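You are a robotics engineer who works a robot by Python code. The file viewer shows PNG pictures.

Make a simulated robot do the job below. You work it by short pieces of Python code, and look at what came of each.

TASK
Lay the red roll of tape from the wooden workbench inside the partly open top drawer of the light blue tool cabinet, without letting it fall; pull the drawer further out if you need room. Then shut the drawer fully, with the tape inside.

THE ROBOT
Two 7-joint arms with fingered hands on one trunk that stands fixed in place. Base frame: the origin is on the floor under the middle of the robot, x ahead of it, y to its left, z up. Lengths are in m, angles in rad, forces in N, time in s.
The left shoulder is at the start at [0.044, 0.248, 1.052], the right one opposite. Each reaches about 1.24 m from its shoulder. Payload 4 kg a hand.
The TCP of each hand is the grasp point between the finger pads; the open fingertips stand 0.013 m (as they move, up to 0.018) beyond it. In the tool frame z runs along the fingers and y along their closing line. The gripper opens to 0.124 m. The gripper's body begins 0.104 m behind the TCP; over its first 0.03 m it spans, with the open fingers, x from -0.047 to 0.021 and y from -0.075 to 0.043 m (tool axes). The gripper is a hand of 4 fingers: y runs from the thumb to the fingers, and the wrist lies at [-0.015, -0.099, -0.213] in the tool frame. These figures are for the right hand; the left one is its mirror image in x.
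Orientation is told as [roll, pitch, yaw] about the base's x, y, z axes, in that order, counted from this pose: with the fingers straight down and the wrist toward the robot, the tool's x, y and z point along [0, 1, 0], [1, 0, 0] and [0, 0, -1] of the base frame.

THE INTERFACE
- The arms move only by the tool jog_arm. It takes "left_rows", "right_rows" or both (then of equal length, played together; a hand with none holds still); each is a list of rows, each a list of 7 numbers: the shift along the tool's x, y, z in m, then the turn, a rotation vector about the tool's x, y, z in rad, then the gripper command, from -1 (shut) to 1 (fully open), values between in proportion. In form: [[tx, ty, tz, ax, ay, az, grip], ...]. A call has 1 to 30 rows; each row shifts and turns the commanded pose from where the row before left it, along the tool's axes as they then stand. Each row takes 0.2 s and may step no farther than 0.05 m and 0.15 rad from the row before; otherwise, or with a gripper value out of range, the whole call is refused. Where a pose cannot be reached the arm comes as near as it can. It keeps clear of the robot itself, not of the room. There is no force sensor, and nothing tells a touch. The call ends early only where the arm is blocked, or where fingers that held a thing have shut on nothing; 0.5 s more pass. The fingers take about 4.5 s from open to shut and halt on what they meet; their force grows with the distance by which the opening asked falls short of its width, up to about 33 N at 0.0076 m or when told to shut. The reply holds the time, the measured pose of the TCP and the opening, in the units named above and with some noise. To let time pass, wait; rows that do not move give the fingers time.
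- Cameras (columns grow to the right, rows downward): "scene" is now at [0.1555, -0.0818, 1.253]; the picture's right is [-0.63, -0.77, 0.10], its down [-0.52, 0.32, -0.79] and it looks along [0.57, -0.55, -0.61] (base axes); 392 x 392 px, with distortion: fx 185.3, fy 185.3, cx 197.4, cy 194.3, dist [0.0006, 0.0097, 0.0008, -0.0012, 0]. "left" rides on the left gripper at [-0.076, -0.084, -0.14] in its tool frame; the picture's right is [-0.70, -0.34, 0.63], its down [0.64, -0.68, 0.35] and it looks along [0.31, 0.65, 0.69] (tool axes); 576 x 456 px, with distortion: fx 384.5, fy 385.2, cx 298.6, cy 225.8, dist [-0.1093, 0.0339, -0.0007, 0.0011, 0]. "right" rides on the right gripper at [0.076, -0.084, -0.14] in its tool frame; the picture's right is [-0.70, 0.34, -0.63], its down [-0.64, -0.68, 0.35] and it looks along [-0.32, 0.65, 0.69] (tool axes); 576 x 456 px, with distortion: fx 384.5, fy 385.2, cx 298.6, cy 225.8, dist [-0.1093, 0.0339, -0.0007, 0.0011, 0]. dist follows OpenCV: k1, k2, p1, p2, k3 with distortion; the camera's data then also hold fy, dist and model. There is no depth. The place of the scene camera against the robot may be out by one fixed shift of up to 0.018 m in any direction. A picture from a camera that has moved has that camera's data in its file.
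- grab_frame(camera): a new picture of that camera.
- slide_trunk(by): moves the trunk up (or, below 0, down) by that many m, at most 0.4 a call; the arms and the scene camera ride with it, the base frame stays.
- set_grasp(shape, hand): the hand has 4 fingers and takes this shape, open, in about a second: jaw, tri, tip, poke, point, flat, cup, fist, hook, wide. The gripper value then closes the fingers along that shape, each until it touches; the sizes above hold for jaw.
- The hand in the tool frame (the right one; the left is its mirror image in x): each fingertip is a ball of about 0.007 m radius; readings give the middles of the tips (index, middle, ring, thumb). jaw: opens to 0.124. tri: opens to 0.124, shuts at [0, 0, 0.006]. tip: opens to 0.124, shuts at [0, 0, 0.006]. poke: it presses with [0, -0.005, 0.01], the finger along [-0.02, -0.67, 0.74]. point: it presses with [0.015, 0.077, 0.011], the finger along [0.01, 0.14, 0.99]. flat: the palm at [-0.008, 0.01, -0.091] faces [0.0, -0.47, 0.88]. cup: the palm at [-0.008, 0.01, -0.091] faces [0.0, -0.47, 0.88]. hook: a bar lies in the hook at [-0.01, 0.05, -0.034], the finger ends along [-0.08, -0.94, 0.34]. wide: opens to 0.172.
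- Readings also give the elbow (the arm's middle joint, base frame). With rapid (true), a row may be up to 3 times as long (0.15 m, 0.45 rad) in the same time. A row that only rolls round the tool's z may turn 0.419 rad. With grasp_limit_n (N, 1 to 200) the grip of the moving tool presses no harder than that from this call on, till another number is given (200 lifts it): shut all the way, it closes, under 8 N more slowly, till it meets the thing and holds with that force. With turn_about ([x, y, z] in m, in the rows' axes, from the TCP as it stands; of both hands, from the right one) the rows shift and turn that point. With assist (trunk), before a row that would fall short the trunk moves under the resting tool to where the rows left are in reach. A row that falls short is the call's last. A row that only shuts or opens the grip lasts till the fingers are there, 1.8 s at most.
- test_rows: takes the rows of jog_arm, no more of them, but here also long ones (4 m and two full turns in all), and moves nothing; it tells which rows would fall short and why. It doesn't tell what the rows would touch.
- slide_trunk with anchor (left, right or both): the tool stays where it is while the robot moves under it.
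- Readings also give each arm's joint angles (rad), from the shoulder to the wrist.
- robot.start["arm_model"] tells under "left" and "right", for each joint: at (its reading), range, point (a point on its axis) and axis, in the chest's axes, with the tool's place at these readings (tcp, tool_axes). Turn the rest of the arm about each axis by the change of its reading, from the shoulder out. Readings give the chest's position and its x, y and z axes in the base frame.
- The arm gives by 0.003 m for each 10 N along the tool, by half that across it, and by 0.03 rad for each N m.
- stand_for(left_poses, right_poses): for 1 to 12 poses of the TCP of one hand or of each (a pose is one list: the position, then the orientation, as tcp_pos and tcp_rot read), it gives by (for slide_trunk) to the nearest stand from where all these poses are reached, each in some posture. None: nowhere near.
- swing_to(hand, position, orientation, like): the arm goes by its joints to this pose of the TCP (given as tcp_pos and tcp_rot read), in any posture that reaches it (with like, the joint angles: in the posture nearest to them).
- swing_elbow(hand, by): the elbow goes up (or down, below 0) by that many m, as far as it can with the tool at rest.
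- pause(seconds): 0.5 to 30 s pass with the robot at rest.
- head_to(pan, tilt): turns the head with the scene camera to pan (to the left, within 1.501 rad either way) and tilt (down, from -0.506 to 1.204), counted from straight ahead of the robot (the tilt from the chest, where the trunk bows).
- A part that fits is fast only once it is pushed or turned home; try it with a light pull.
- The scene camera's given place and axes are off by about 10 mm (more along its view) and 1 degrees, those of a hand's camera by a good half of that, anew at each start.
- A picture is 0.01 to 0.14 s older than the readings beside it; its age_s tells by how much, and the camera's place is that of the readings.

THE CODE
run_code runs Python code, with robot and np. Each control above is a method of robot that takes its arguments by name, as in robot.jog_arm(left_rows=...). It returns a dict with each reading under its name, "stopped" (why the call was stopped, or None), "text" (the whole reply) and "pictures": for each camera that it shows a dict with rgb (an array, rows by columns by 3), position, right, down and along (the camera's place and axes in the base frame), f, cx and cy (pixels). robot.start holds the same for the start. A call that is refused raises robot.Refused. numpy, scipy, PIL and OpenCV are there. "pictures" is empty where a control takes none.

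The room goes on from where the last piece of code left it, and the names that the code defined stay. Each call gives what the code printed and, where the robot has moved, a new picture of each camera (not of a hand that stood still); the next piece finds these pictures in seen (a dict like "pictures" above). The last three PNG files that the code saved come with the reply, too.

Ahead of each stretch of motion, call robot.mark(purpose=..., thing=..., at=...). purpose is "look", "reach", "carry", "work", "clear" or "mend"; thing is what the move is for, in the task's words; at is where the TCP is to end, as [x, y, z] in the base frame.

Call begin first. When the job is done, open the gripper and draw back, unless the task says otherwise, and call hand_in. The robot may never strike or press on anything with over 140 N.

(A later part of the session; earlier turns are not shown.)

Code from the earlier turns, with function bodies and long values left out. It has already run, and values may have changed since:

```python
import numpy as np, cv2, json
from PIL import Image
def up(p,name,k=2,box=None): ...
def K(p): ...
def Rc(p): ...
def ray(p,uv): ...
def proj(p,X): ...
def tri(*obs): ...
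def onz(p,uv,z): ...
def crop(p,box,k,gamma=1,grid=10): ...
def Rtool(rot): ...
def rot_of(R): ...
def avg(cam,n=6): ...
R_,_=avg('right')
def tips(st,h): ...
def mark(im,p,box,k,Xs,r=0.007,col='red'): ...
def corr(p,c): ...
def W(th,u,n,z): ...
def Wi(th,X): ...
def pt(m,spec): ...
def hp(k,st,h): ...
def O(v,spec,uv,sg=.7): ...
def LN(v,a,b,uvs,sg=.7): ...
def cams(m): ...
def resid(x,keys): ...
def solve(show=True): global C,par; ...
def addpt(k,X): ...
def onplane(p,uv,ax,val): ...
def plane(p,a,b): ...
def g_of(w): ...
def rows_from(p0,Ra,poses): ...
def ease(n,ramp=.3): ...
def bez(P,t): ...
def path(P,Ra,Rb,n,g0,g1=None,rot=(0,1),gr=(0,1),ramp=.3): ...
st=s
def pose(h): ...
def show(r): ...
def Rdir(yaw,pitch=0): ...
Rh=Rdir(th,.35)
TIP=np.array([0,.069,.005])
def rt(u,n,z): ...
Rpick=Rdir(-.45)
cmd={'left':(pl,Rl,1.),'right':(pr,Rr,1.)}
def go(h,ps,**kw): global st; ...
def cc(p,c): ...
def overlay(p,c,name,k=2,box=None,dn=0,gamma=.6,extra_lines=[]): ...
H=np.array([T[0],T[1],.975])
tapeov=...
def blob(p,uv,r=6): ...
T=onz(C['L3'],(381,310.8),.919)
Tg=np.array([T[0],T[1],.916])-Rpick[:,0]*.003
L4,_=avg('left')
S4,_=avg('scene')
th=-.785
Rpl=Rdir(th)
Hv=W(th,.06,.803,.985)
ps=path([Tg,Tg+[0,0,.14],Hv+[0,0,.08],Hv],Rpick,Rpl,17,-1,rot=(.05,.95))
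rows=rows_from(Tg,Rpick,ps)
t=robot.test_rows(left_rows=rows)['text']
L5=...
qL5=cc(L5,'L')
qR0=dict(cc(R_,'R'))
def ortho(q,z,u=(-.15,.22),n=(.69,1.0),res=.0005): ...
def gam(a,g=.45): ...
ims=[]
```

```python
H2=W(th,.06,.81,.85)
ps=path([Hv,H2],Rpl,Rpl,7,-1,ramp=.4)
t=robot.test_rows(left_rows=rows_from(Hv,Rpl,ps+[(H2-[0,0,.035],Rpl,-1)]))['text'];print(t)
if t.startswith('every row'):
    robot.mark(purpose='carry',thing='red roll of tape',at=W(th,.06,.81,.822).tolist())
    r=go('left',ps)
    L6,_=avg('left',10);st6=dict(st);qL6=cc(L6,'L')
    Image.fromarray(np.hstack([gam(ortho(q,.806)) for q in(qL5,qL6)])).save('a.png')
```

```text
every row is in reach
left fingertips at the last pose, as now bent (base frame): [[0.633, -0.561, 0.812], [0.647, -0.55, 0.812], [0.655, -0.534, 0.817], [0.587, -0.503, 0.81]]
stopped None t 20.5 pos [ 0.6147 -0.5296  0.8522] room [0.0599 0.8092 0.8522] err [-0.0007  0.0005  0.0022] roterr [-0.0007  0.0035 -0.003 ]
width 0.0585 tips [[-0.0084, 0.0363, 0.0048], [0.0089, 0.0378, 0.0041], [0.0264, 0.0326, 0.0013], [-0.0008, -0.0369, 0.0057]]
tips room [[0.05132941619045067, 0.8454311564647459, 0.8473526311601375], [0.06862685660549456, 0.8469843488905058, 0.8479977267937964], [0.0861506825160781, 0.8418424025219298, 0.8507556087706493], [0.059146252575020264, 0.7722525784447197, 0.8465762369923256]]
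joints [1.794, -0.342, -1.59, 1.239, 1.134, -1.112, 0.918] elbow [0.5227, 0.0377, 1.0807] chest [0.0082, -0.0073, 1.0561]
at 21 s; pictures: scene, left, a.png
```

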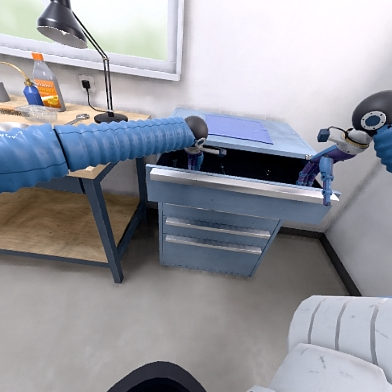

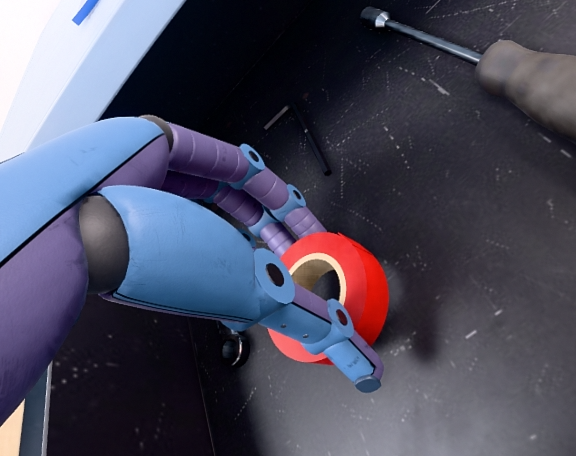

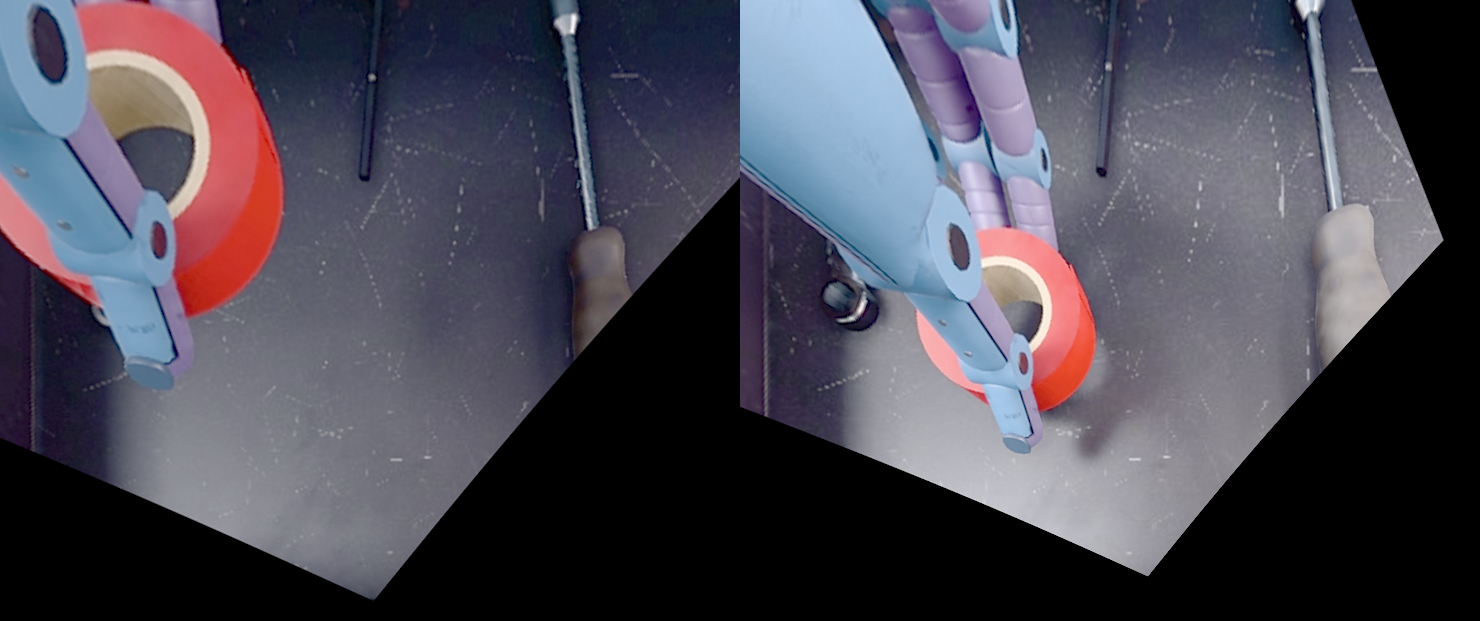

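```python
def hpf(a):
    g=np.log(a.mean(2).clip(1)+8).astype(np.float32);return cv2.GaussianBlur(g,(0,0),1.2)-cv2.GaussianBlur(g,(0,0),5)
z0=.806;A,B=hpf(ortho(qL5,z0)),hpf(ortho(qL6,z0));out=[]
for x,y in[(410,458),(335,432),(458,240),(440,160),(525,200),(465,405),(375,270),(625,85),(645,145),(490,90),(375,545),(290,490),(130,440),(430,50),(375,215)]:
    h=24;m=cv2.matchTemplate(B[y-h-14:y+h+15,x-h-14:x+h+15],A[y-h:y+h+1,x-h:x+h+1],cv2.TM_CCOEFF_NORMED);j,i=np.unravel_index(m.argmax(),m.shape)
    if not(0<i<28 and 0<j<28): continue
    dx=i-14+.5*(m[j,i-1]-m[j,i+1])/(m[j,i-1]-2*m[j,i]+m[j,i+1]);dy=j-14+.5*(m[j-1,i]-m[j+1,i])/(m[j-1,i]-2*m[j,i]+m[j+1,i])
    f=lambda x,y:W(th,.22-x*.0005,1-y*.0005,z0)
    X,e=tri((qL5,proj(qL5,f(x,y))[0]),(qL6,proj(qL6,f(x+dx,y+dy))[0]));print((x,y),round(m.max(),2),round(dx,1),round(dy,1),Wi(th,X),e)
    if m.max()>.5: out.append((x,y,dx,dy))
o=np.array(out);M=np.r_[np.c_[o[:,0],np.ones(len(o)),np.zeros(len(o)),-o[:,1]],np.c_[o[:,1],np.zeros(len(o)),np.ones(len(o)),o[:,0]]]
sol=np.linalg.lstsq(M,np.r_[o[:,2],o[:,3]],rcond=None)[0];h5,h6=qL5['position'][2]-z0,qL6['position'][2]-z0
print(sol,'floor by scale',z0+sol[0]/(1/h6-1/h5))
```

```text
(410, 458) 0.96 -1.1 -0.4 [0.0148 0.7701 0.8103] [0.0002, 0.0002]
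(335, 432) 0.55 -2.0 -0.6 [0.0516 0.7826 0.8113] [0.0002, 0.0002]
(458, 240) 0.97 -1.0 -3.3 [-0.0087  0.8774  0.8109] [0.0003, 0.0003]
(440, 160) 0.92 -1.4 -4.2 [0.0002 0.9167 0.811 ] [0.0003, 0.0003]
(525, 200) 0.99 0.0 -4.0 [-0.0418  0.8971  0.811 ] [0.0002, 0.0002]
(465, 405) 0.92 -0.6 -1.3 [-0.0123  0.7964  0.81  ] [0.0002, 0.0002]
(375, 270) 0.91 -2.0 -2.7 [0.0321 0.8625 0.811 ] [0.0003, 0.0003]
(625, 85) 0.54 0.3 -5.9 [-0.0908  0.9537  0.8111] [0.0004, 0.0004]
(645, 145) 0.38 1.4 -5.2 [-0.1007  0.924   0.8114] [0.0002, 0.0002]
(490, 90) 0.9 -0.9 -5.3 [-0.0244  0.9511  0.8112] [0.0003, 0.0003]
(375, 545) 0.31 11.7 3.7 [0.0429 0.7303 0.7221] [0.0017, 0.0017]
(290, 490) 0.2 2.7 -7.9 [0.0738 0.7567 0.8074] [0.0021, 0.0021]
(130, 440) 0.23 -5.6 10.9 [0.1527 0.7759 0.8113] [0.0029, 0.0029]
(430, 50) 0.88 -1.7 -5.6 [0.0051 0.9708 0.8111] [0.0003, 0.0003]
(375, 215) 0.96 -2.1 -3.6 [0.0321 0.8894 0.8113] [0.0003, 0.0003]
[ 0.0126 -7.3843 -5.1643 -0.0026] floor by scale 0.8116925595150595
at 21 s; pictures: none, as the robot has not moved
```

```python
Pl=W(th,.06,.81,.8252)
robot.mark(purpose='carry',thing='red roll of tape',at=Pl.tolist())
r=go('left',path([H2,Pl],Rpl,Rpl,4,-1,ramp=.5))
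L7,_=avg('left',10);st7=dict(st);qL7=cc(L7,'L')
Image.fromarray(np.hstack([gam(ortho(q,.811)) for q in(qL6,qL7)])).save('a.png')
b=(240,210,420,410);Image.fromarray(np.hstack([np.array(crop(p,b,3,gamma=.7,grid=20)) for p in(L4,L6,L7)])).save('b.png')
```

```text
stopped None t 21.8 pos [ 0.6132 -0.5303  0.8293] room [0.0583 0.8086 0.8293] err [-0.0022 -0.0002  0.0041] roterr [-0.0007  0.0035 -0.003 ]
width 0.0583 tips [[-0.0084, 0.0363, 0.0048], [0.0089, 0.0378, 0.0041], [0.0252, 0.0336, -0.0006], [0.0004, -0.0375, 0.0056]]
tips room [[0.04977400663037551, 0.8448648516877688, 0.8244526311601376], [0.0670714470454194, 0.8464180441135287, 0.8250977267937964], [0.08339797231074669, 0.8422763155297333, 0.8297571964094075], [0.05879293162848148, 0.7710900712442469, 0.823773836354127]]
joints [1.765, -0.346, -1.609, 1.237, 1.107, -1.096, 0.93] elbow [0.5214, 0.0356, 1.0638] chest [0.0078, -0.0071, 1.0561]
at 22 s; pictures: scene, left, a.png, b.png
```

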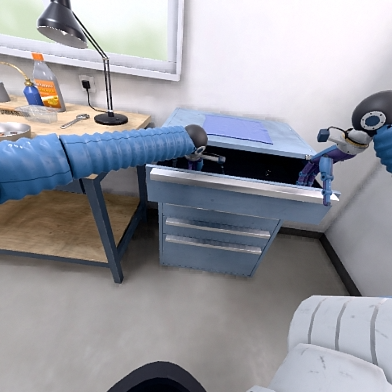

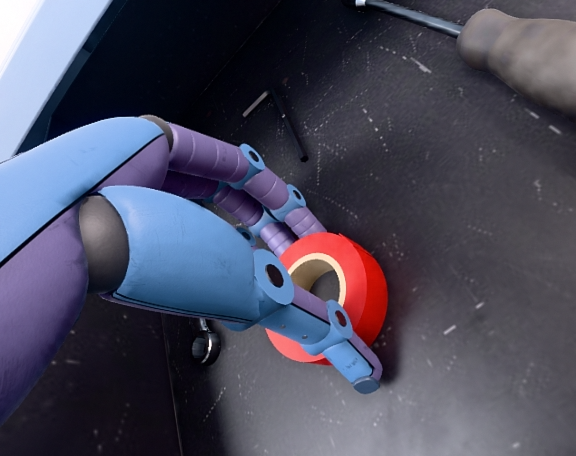

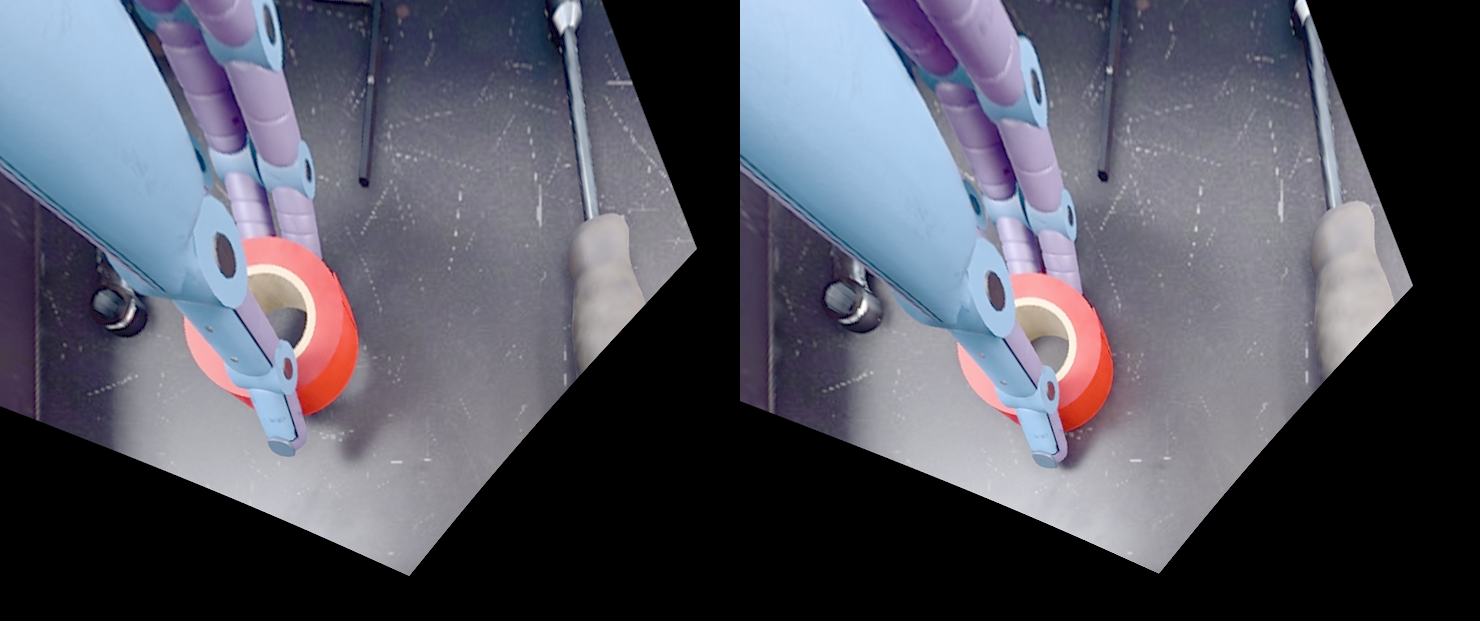

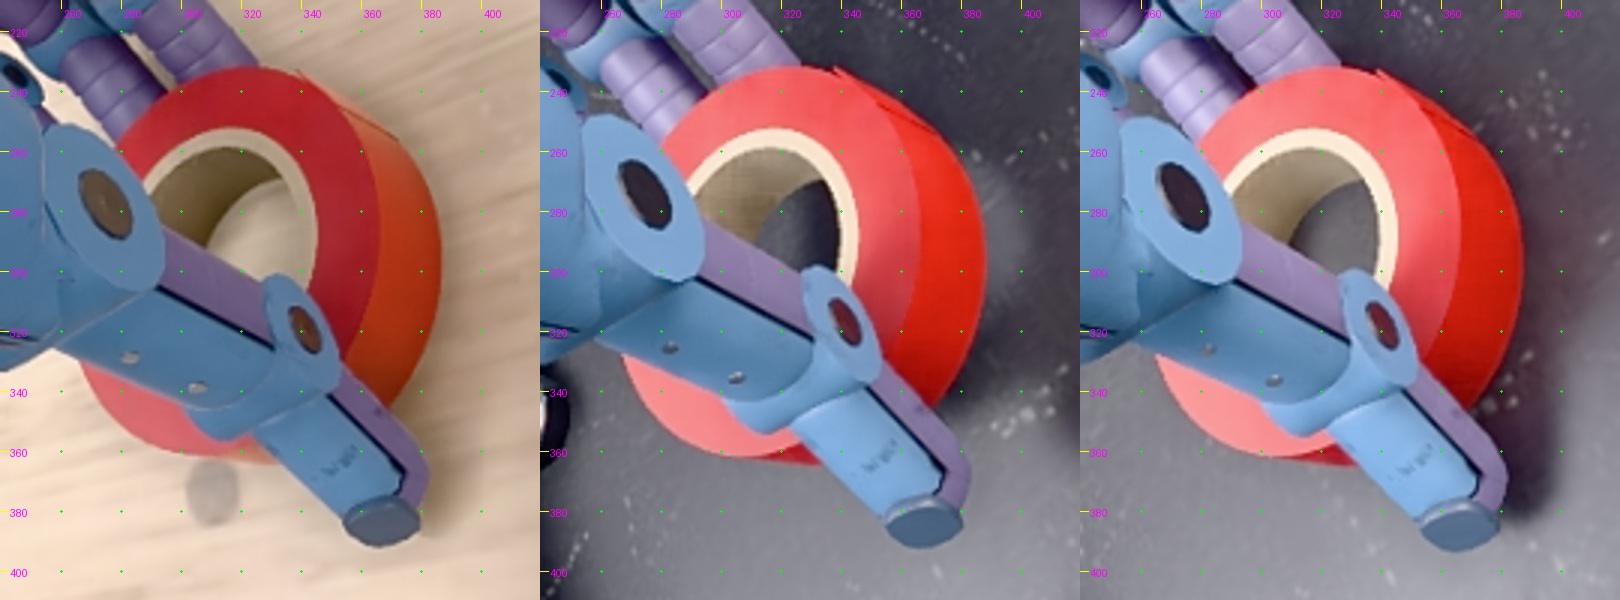

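```python
Up=W(th,.07,.785,1.05);g=g_of(.088)
ps=[(Pl,Rpl,g)]+path([Pl,Pl+[0,0,.13],Up],Rpl,Rpl,9,g,ramp=.4)
t=robot.test_rows(left_rows=rows_from(Pl,Rpl,ps))['text'];print(t)
if t.startswith('every row'):
    robot.mark(purpose='clear',thing='red roll of tape',at=Up.tolist())
    r=go('left',ps)
    L8,_=avg('left');R8,_=avg('right');st8=dict(st);qL8=cc(L8,'L')
    Image.fromarray(gam(ortho(qL8,.811))).save('a.png');overlay(R8,'R','b.png',dn=-.082)
```

```text
every row is in reach
left fingertips at the last pose, as now bent (base frame): [[0.623, -0.536, 1.047], [0.636, -0.526, 1.047], [0.644, -0.511, 1.052], [0.577, -0.479, 1.046]]
stopped None t 25.3 pos [ 0.6041 -0.5039  1.0538] room [0.0705 0.7835 1.0538] err [-0.0007  0.0014  0.0038] roterr [-0.0007  0.0035 -0.003 ]
width 0.087 tips [[-0.008, 0.0511, 0.0045], [0.0092, 0.0517, 0.0041], [0.0255, 0.0521, -0.0002], [-0.0002, -0.0517, 0.004]]
tips room [[0.06237344254555327, 0.8345691377443666, 1.0492218292340747], [0.07957268565473252, 0.8352214339277189, 1.0495690268154798], [0.09588421337554376, 0.8356788718517276, 1.053819299037219], [0.07048326839778474, 0.7317941634932581, 1.0499040259289145]]
joints [2.08, -0.297, -1.487, 1.234, 1.421, -1.196, 0.841] elbow [0.5006, 0.065, 1.2186] chest [0.008, -0.007, 1.056]
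at 25 s; pictures: scene, left, a.png, b.png
```

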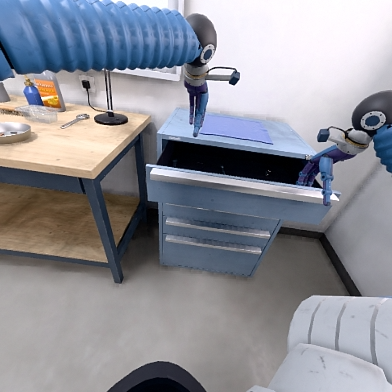

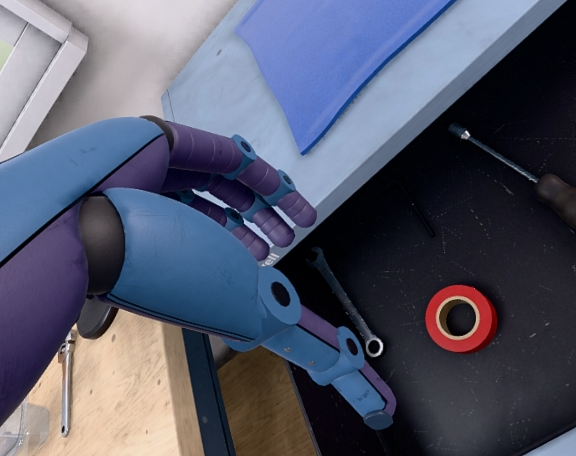

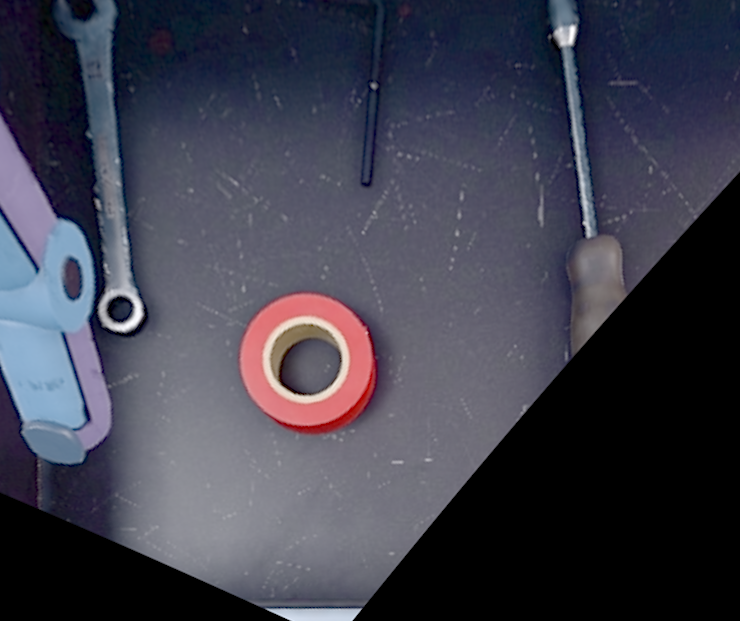

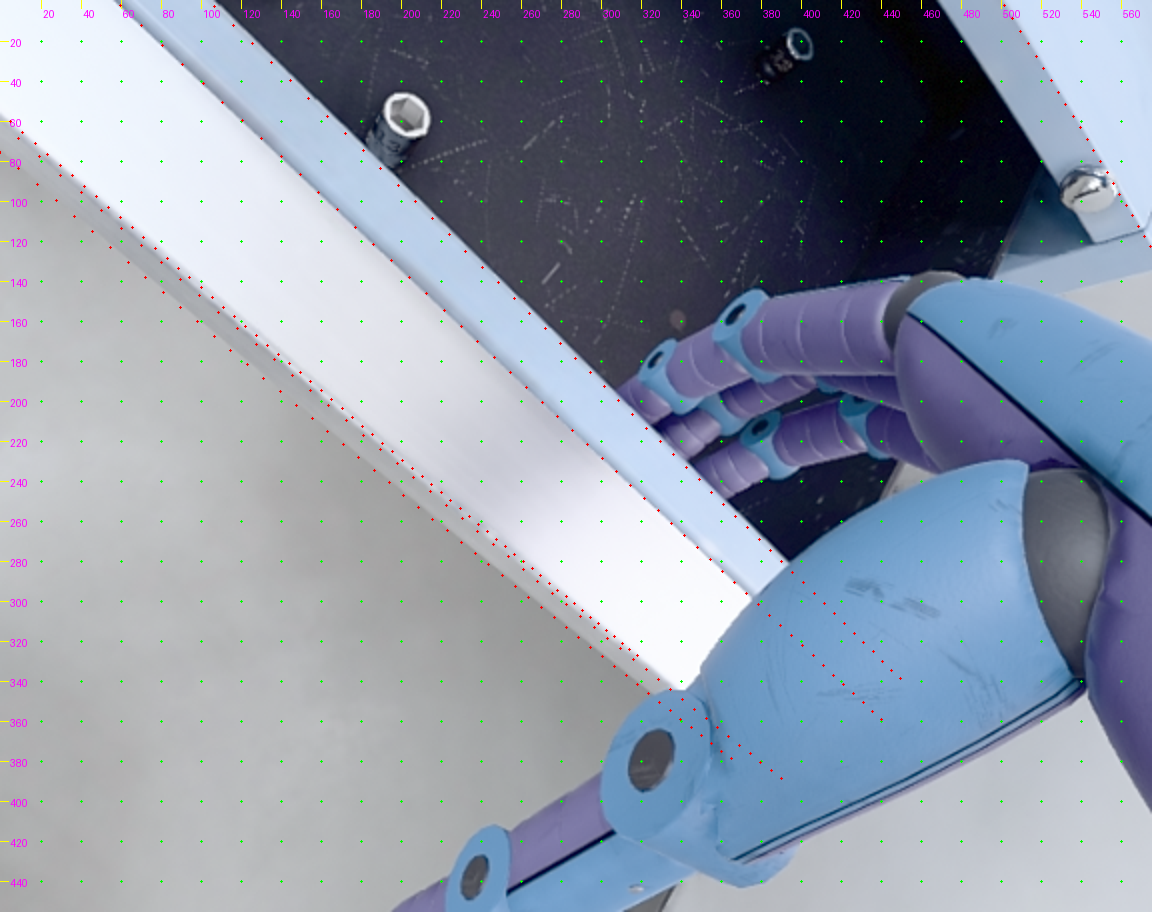

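```python
p,R=pose('right');print(Wi(th,p),Wi(th,cmd['right'][0]),[Wi(th,x) for x in tips(st,'right')],st['right_joint angles'])
cmd['right']=(p,Rh,1.)
a=Wi(th,p+Rh@TIP)
Rq=Rdir(th,.3);uQ=-.315
pt_=[W(th,*a),W(th,a[0],a[1]+.022,a[2]+.06),W(th,uQ,.66,1.01),W(th,uQ,.607,.99),W(th,uQ,.619,.922)]
tp=path(pt_,Rh,Rq,10,1,ramp=.3)
ps=[(q-Q_@TIP,Q_,g) for q,Q_,g in tp];print(np.array([Wi(th,q) for q,_,_ in tp]))
print(robot.test_rows(right_rows=rows_from(p,Rh,ps+[(ps[-1][0]+W(th,0,.25,0),Rq,1)]))['text'])
```

```text
[-0.2996  0.6366  0.9538] [-0.2984  0.6376  0.9524] [array([-0.2918,  0.6997,  0.926 ]), array([-0.308 ,  0.6999,  0.9257]), array([-0.3254,  0.7022,  0.929 ]), array([-0.2992,  0.5714,  0.9763])] [-0.88, 0.976, 1.67, 2.34, 1.468, -1.977, 0.86]
[[-0.2995  0.7016  0.9311]
 [-0.3002  0.7039  0.947 ]
 [-0.3028  0.6984  0.968 ]
 [-0.3067  0.682   0.9832]
 [-0.3104  0.6602  0.9881]
 [-0.3132  0.6386  0.9819]
 [-0.3146  0.6233  0.9653]
 [-0.315   0.6177  0.944 ]
 [-0.315   0.6181  0.9279]
 [-0.315   0.619   0.922 ]]
every row is in reach
right fingertips at the last pose, as now bent (base frame): [[0.397, -0.831, 0.923], [0.385, -0.843, 0.923], [0.374, -0.856, 0.926], [0.299, -0.744, 0.967]]
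at 25 s; pictures: scene
```

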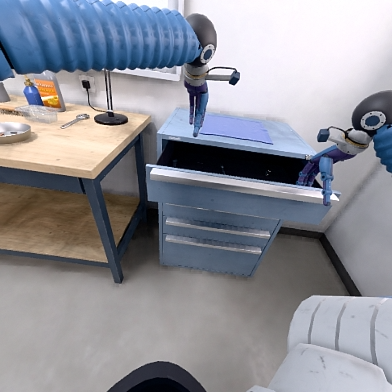

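```python
robot.mark(purpose='reach',thing='top drawer of the tool cabinet',at=ps[-1][0].tolist())
r=go('right',ps)
R9,_=avg('right');st9=dict(st)
p,R=pose('right')
if r['stopped'] is None and np.linalg.norm(p-ps[-1][0])<.006:
    cmd['right']=(p,Rq,1.)
    F=W(th,uQ,.855,.922)-Rq@TIP
    robot.mark(purpose='work',thing='top drawer of the tool cabinet',at=(F+W(th,0,.01,0)).tolist())
    r=go('right',path([p,F],Rq,Rq,18,1,ramp=.45))
    R10,_=avg('right');S10,_=avg('scene');L10,_=avg('left');st10=dict(st)
    overlay(R10,'R','a.png',dn=.14);overlay(L10,'L','b.png',dn=.14);overlay(S10,'S','c.png',5,(130,90,350,250),dn=.14)
```

```text
stopped None t 27.7 pos [ 0.1688 -0.6156  0.9481] room [-0.3162  0.5545  0.9481] err [-0.0008 -0.0008  0.0009] roterr [ 0.0014  0.0014 -0.001 ]
width 0.1235 tips [[0.0076, 0.0688, 0.0047], [-0.0086, 0.069, 0.0049], [-0.026, 0.07, 0.0011], [0.0006, -0.069, 0.001]]
tips room [[-0.30862042015112123, 0.618824722272233, 0.9231495016013597], [-0.32482054351375017, 0.6189399848594233, 0.9228990668362077], [-0.3422226197920336, 0.6210075624501052, 0.9262296619949312], [-0.31548995350533227, 0.4883546199718816, 0.967667946287032]]
joints [-0.97, 0.806, 1.813, 2.508, 1.545, -1.932, 0.86] elbow [-0.2634, -0.6495, 0.9205] chest [0.007, -0.0063, 1.057]
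stopped None t 31.8 pos [ 0.3357 -0.7791  0.9486] room [-0.3138  0.7882  0.9486] err [-0.0009  0.0025  0.0014] roterr [-0.0056 -0.0043 -0.0037]
width 0.1228 tips [[0.0076, 0.0688, 0.0047], [-0.0088, 0.0646, 0.0067], [-0.0261, 0.0701, 0.0], [0.0006, -0.069, 0.001]]
tips room [[-0.3065077838304643, 0.8526957920856256, 0.9242218263266339], [-0.3228912687934697, 0.8480363035686285, 0.9235358327210184], [-0.34021324462985786, 0.8551728000114835, 0.9283783084973853], [-0.31298059966395086, 0.7218123306663562, 0.9675710152705627]]
joints [-0.878, 1.124, 1.548, 2.039, 1.306, -1.82, 0.712] elbow [-0.1221, -0.7337, 0.9545] chest [0.0071, -0.0062, 1.0566]
at 32 s; pictures: scene, right, a.png, b.png, c.png
```

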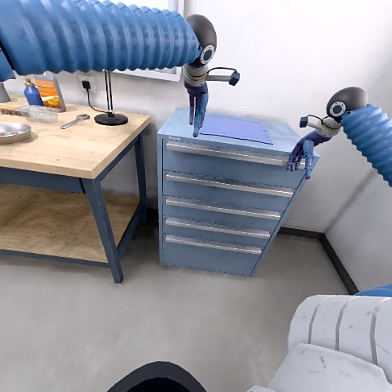

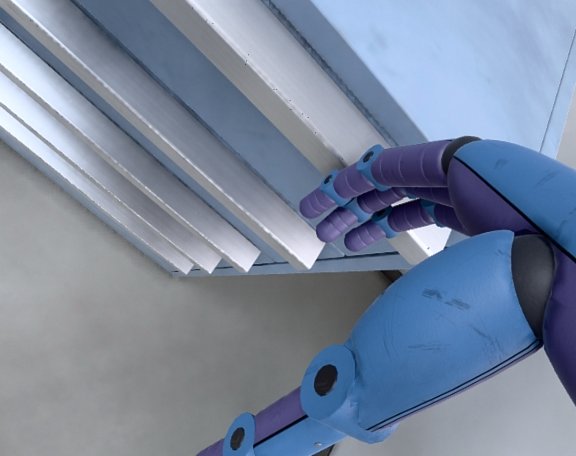

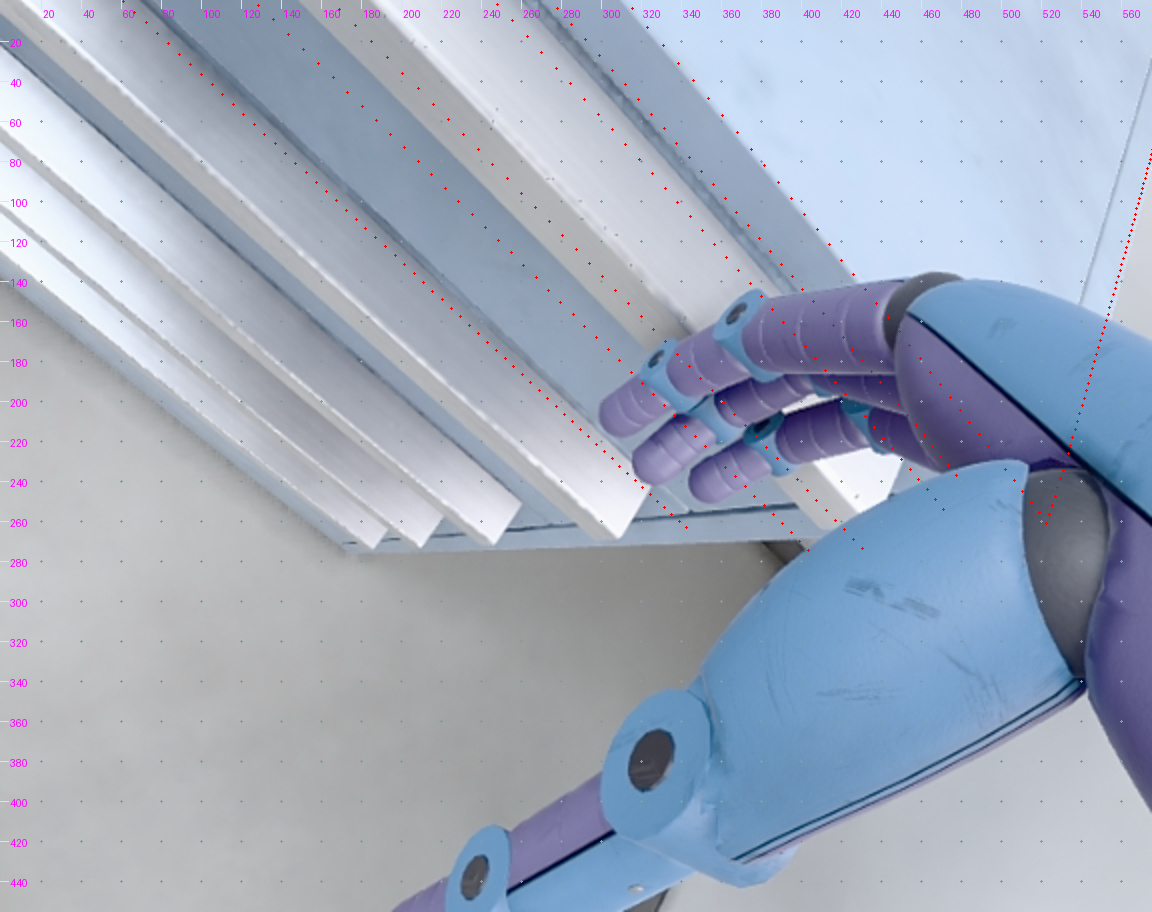

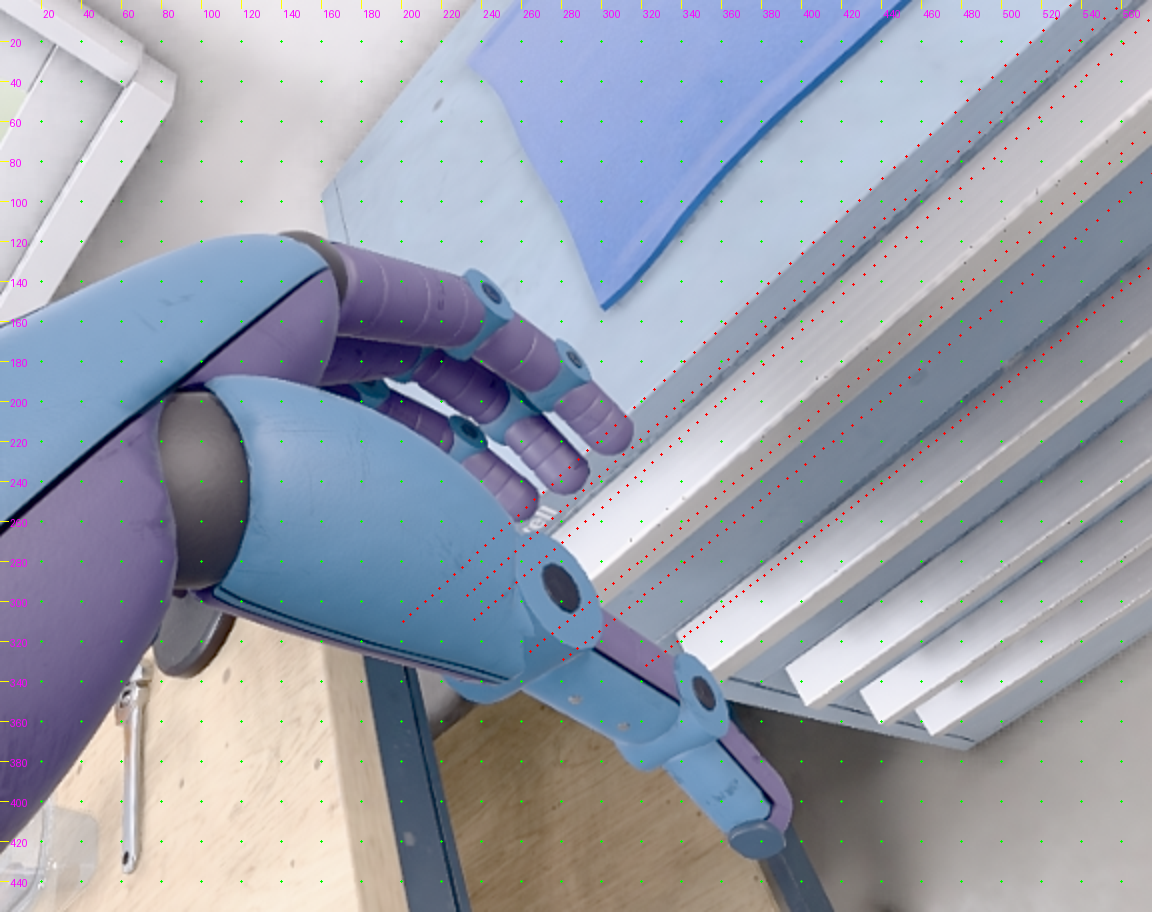

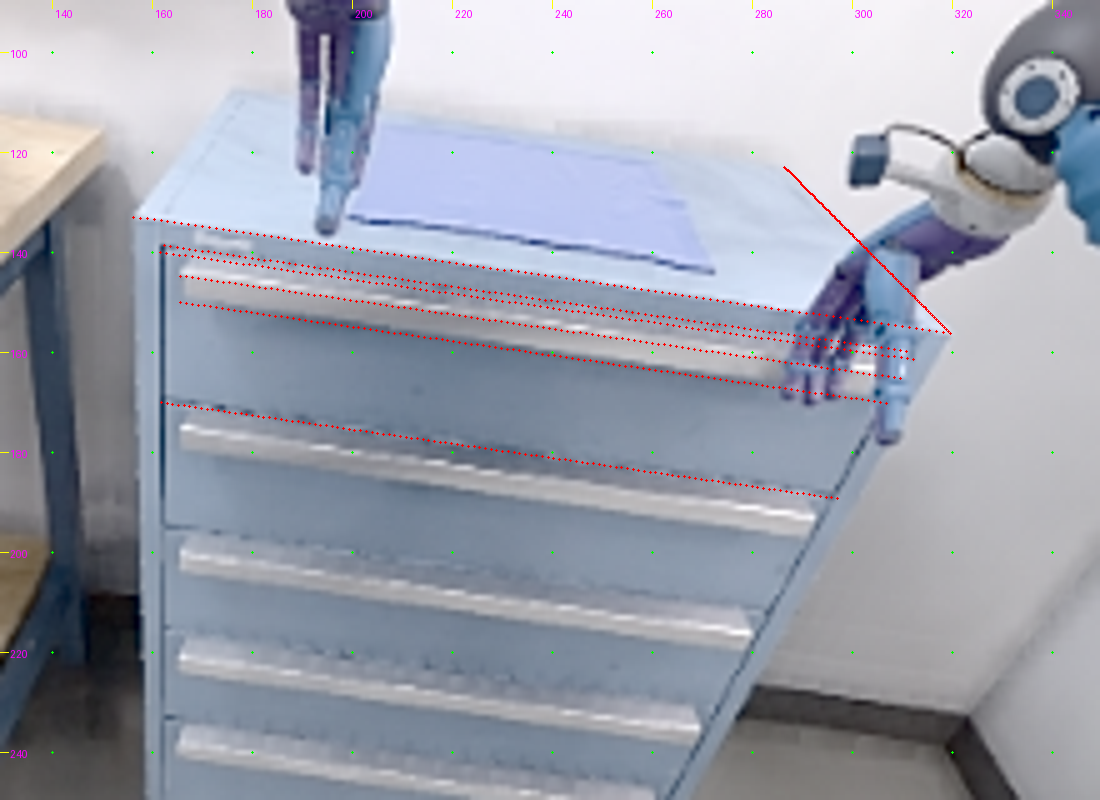

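```python
q=cc(R10,'R')
b=(160,215,460,295);crop(R10,b,5,gamma=.9).save('a.png')
crop(R10,(270,10,430,160),7,gamma=.9).save('b.png')
for nm,uv in[('top',(433,255.5)),('2',(309,268.5)),('3',(246.5,271.5)),('4',(210,273)),('5',(186,273.5))]:
    print(nm,onplane(q,uv,0,-.388))
def nz(q,uv,z): return Wi(th,onz(q,uv,z))
print('cab top edge',nz(q,(315,0),.9685),nz(q,(427,142),.9685))
print('handle front',nz(q,(187,0),.943),nz(q,(344,165),.943),'handle back',nz(q,(260,0),.943),nz(q,(388,146),.943))
```

```text
top [-0.388   0.8784  0.9418]
2 [-0.388   0.8736  0.7999]
3 [-0.388   0.874   0.6528]
4 [-0.388   0.8747  0.5051]
5 [-0.388   0.8765  0.353 ]
cab top edge [-0.2321  0.912   0.9685] [-0.3264  0.9082  0.9685]
handle front [-0.1899  0.8757  0.943 ] [-0.3027  0.8748  0.943 ] handle back [-0.2115  0.9102  0.943 ] [-0.3198  0.9089  0.943 ]
at 32 s; pictures: a.png, b.png
```

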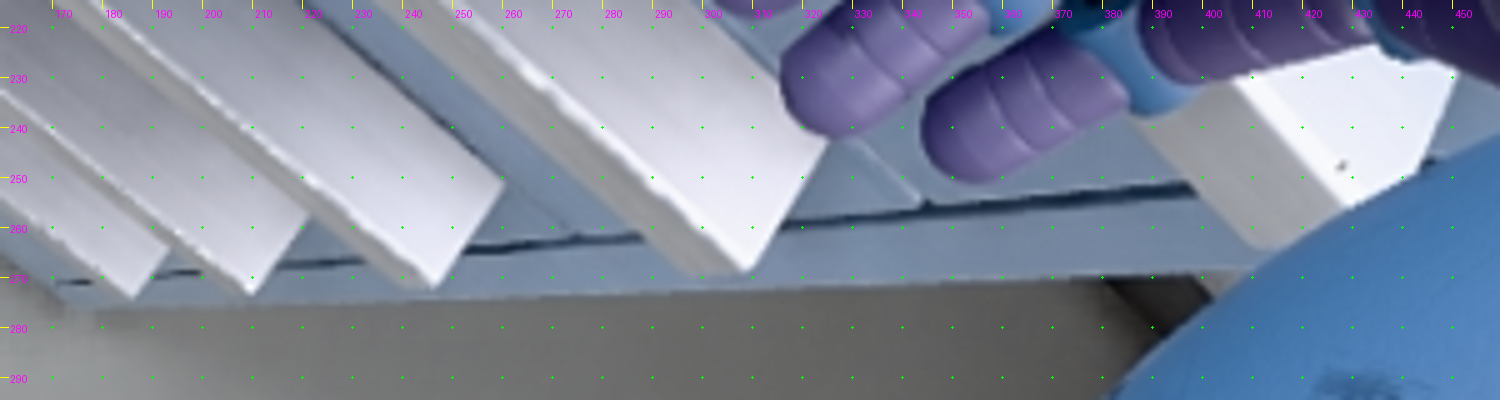

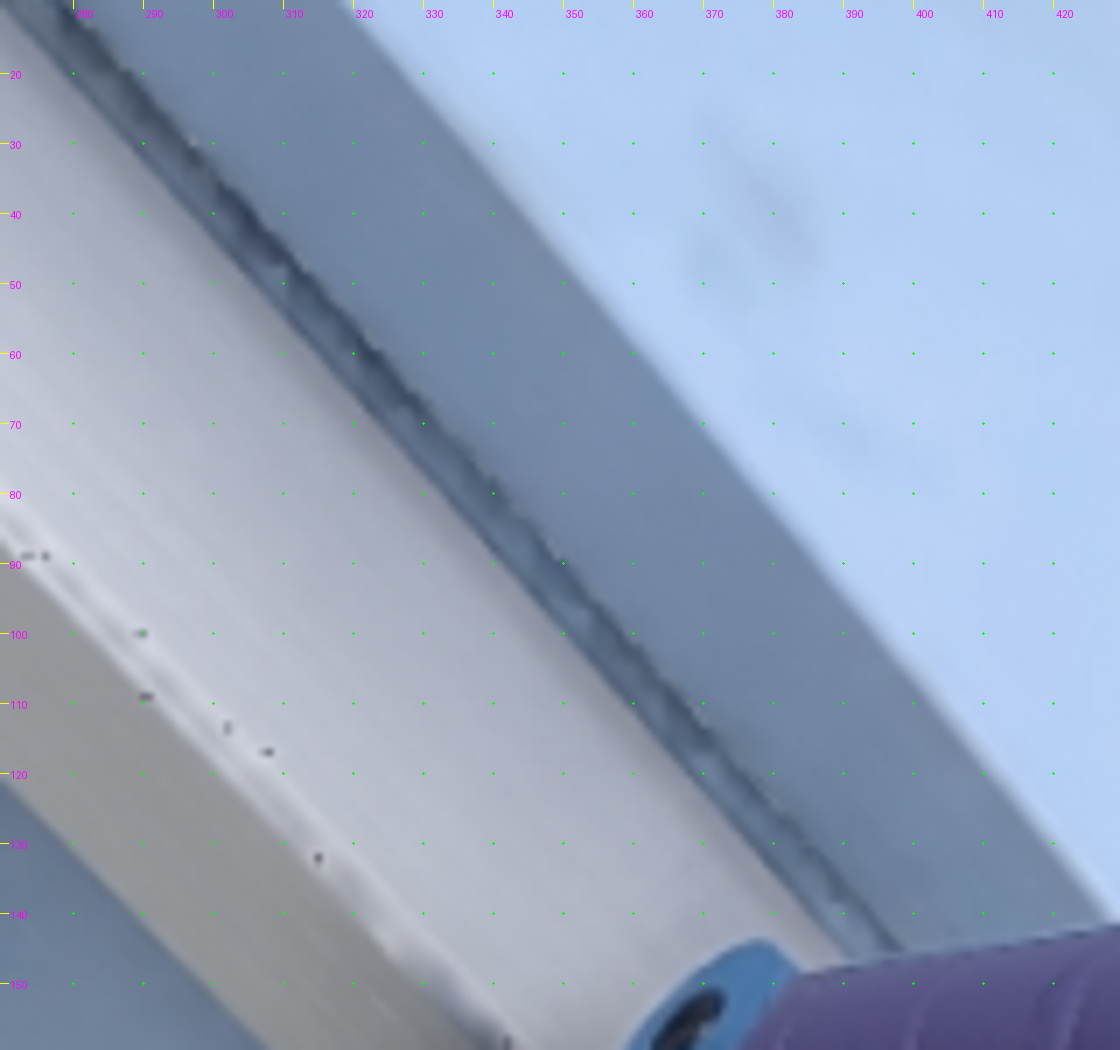

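```python
p,R=pose('right');Bk=p+W(th,0,-.11,.03)
rows=rows_from(p,Rq,path([p,p+W(th,0,-.06,0),Bk],Rq,Rq,7,1,ramp=.4))
robot.mark(purpose='clear',thing='top drawer of the tool cabinet',at=Bk.tolist())
r=robot.jog_arm(right_rows=rows,left_rows=[[0,0,0,0,0,0,1]]*len(rows));st={**st,**r}
print(r['stopped'],r['right_tcp_pos'],r['right_width'],r['left_tcp_pos'],r['left_width'])
R11,_=avg('right');L11,_=avg('left')
overlay(R11,'R','a.png',dn=.149,gamma=.9)
b=(330,0,576,260);Image.fromarray(np.hstack([np.array(crop(p_,b,3,grid=20)) for p_ in(L10,L11)])).save('b.png')
```

```text
None [0.2583, -0.7007, 0.974] 0.1237 [0.6039, -0.504, 1.0537] 0.1154
at 34 s; pictures: scene, right, left, a.png, b.png
```

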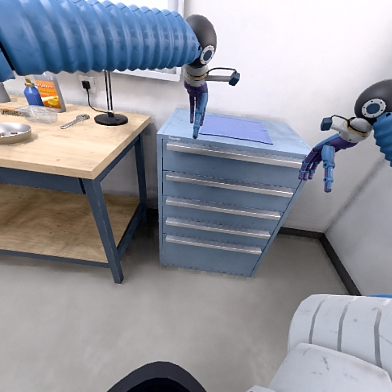

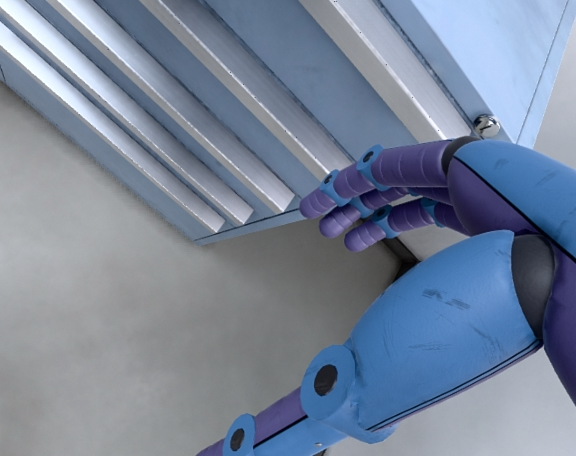

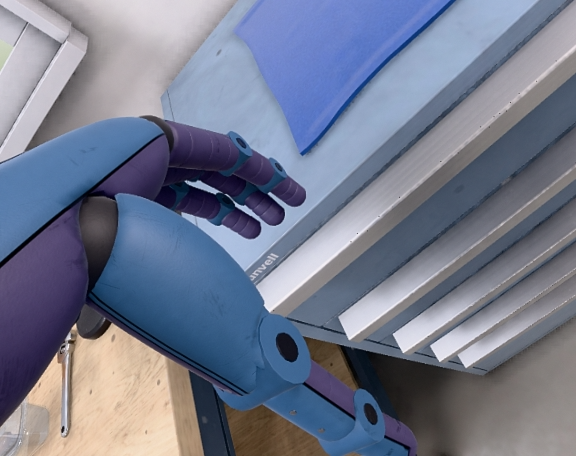

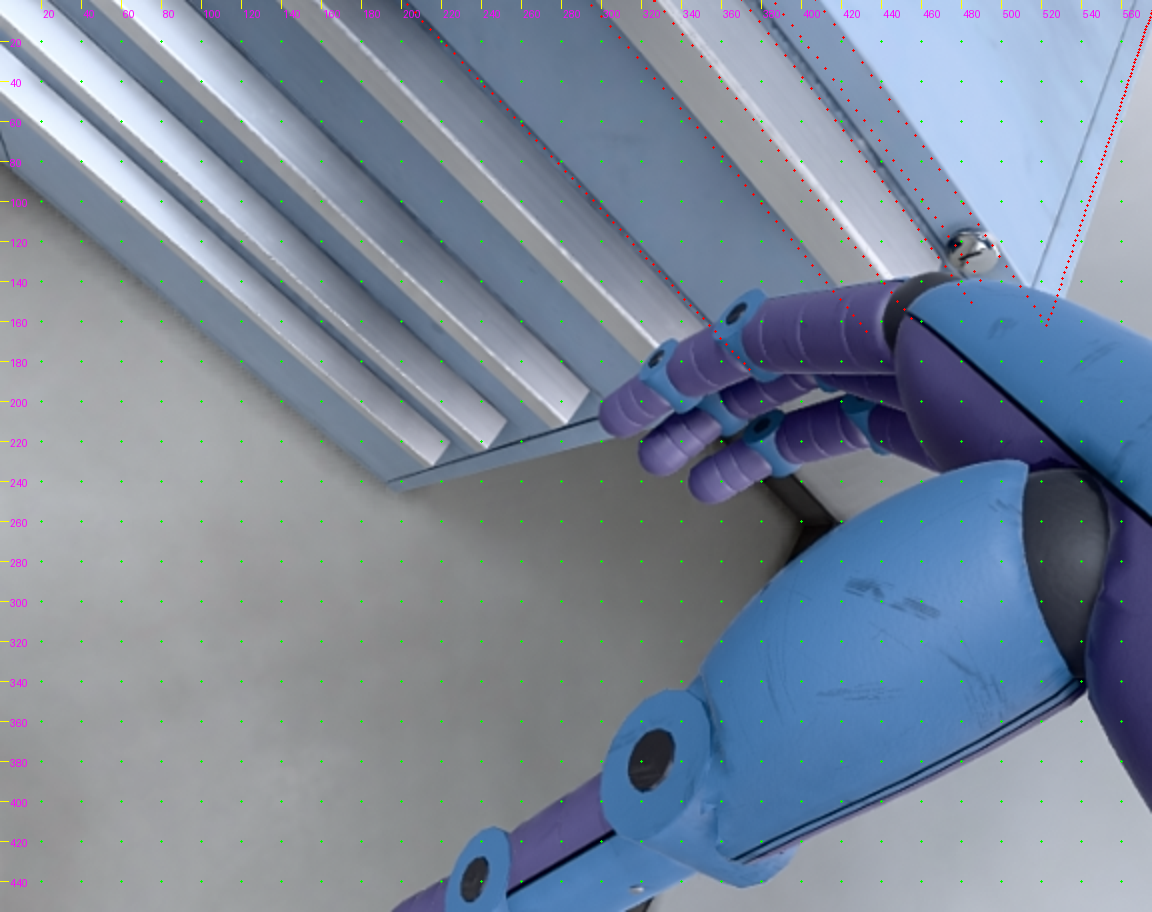

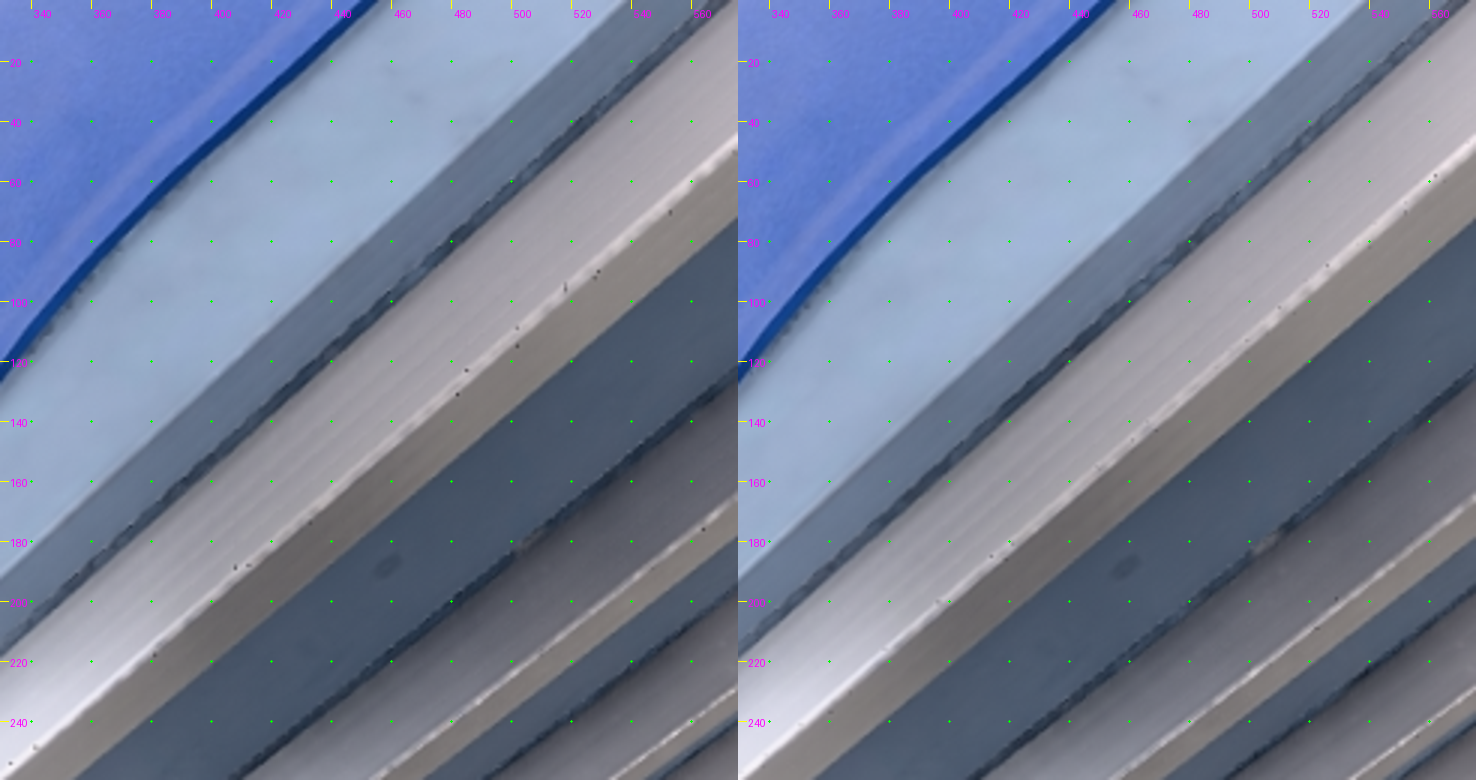

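Request:
hand_in()

```text
Handed in.
```

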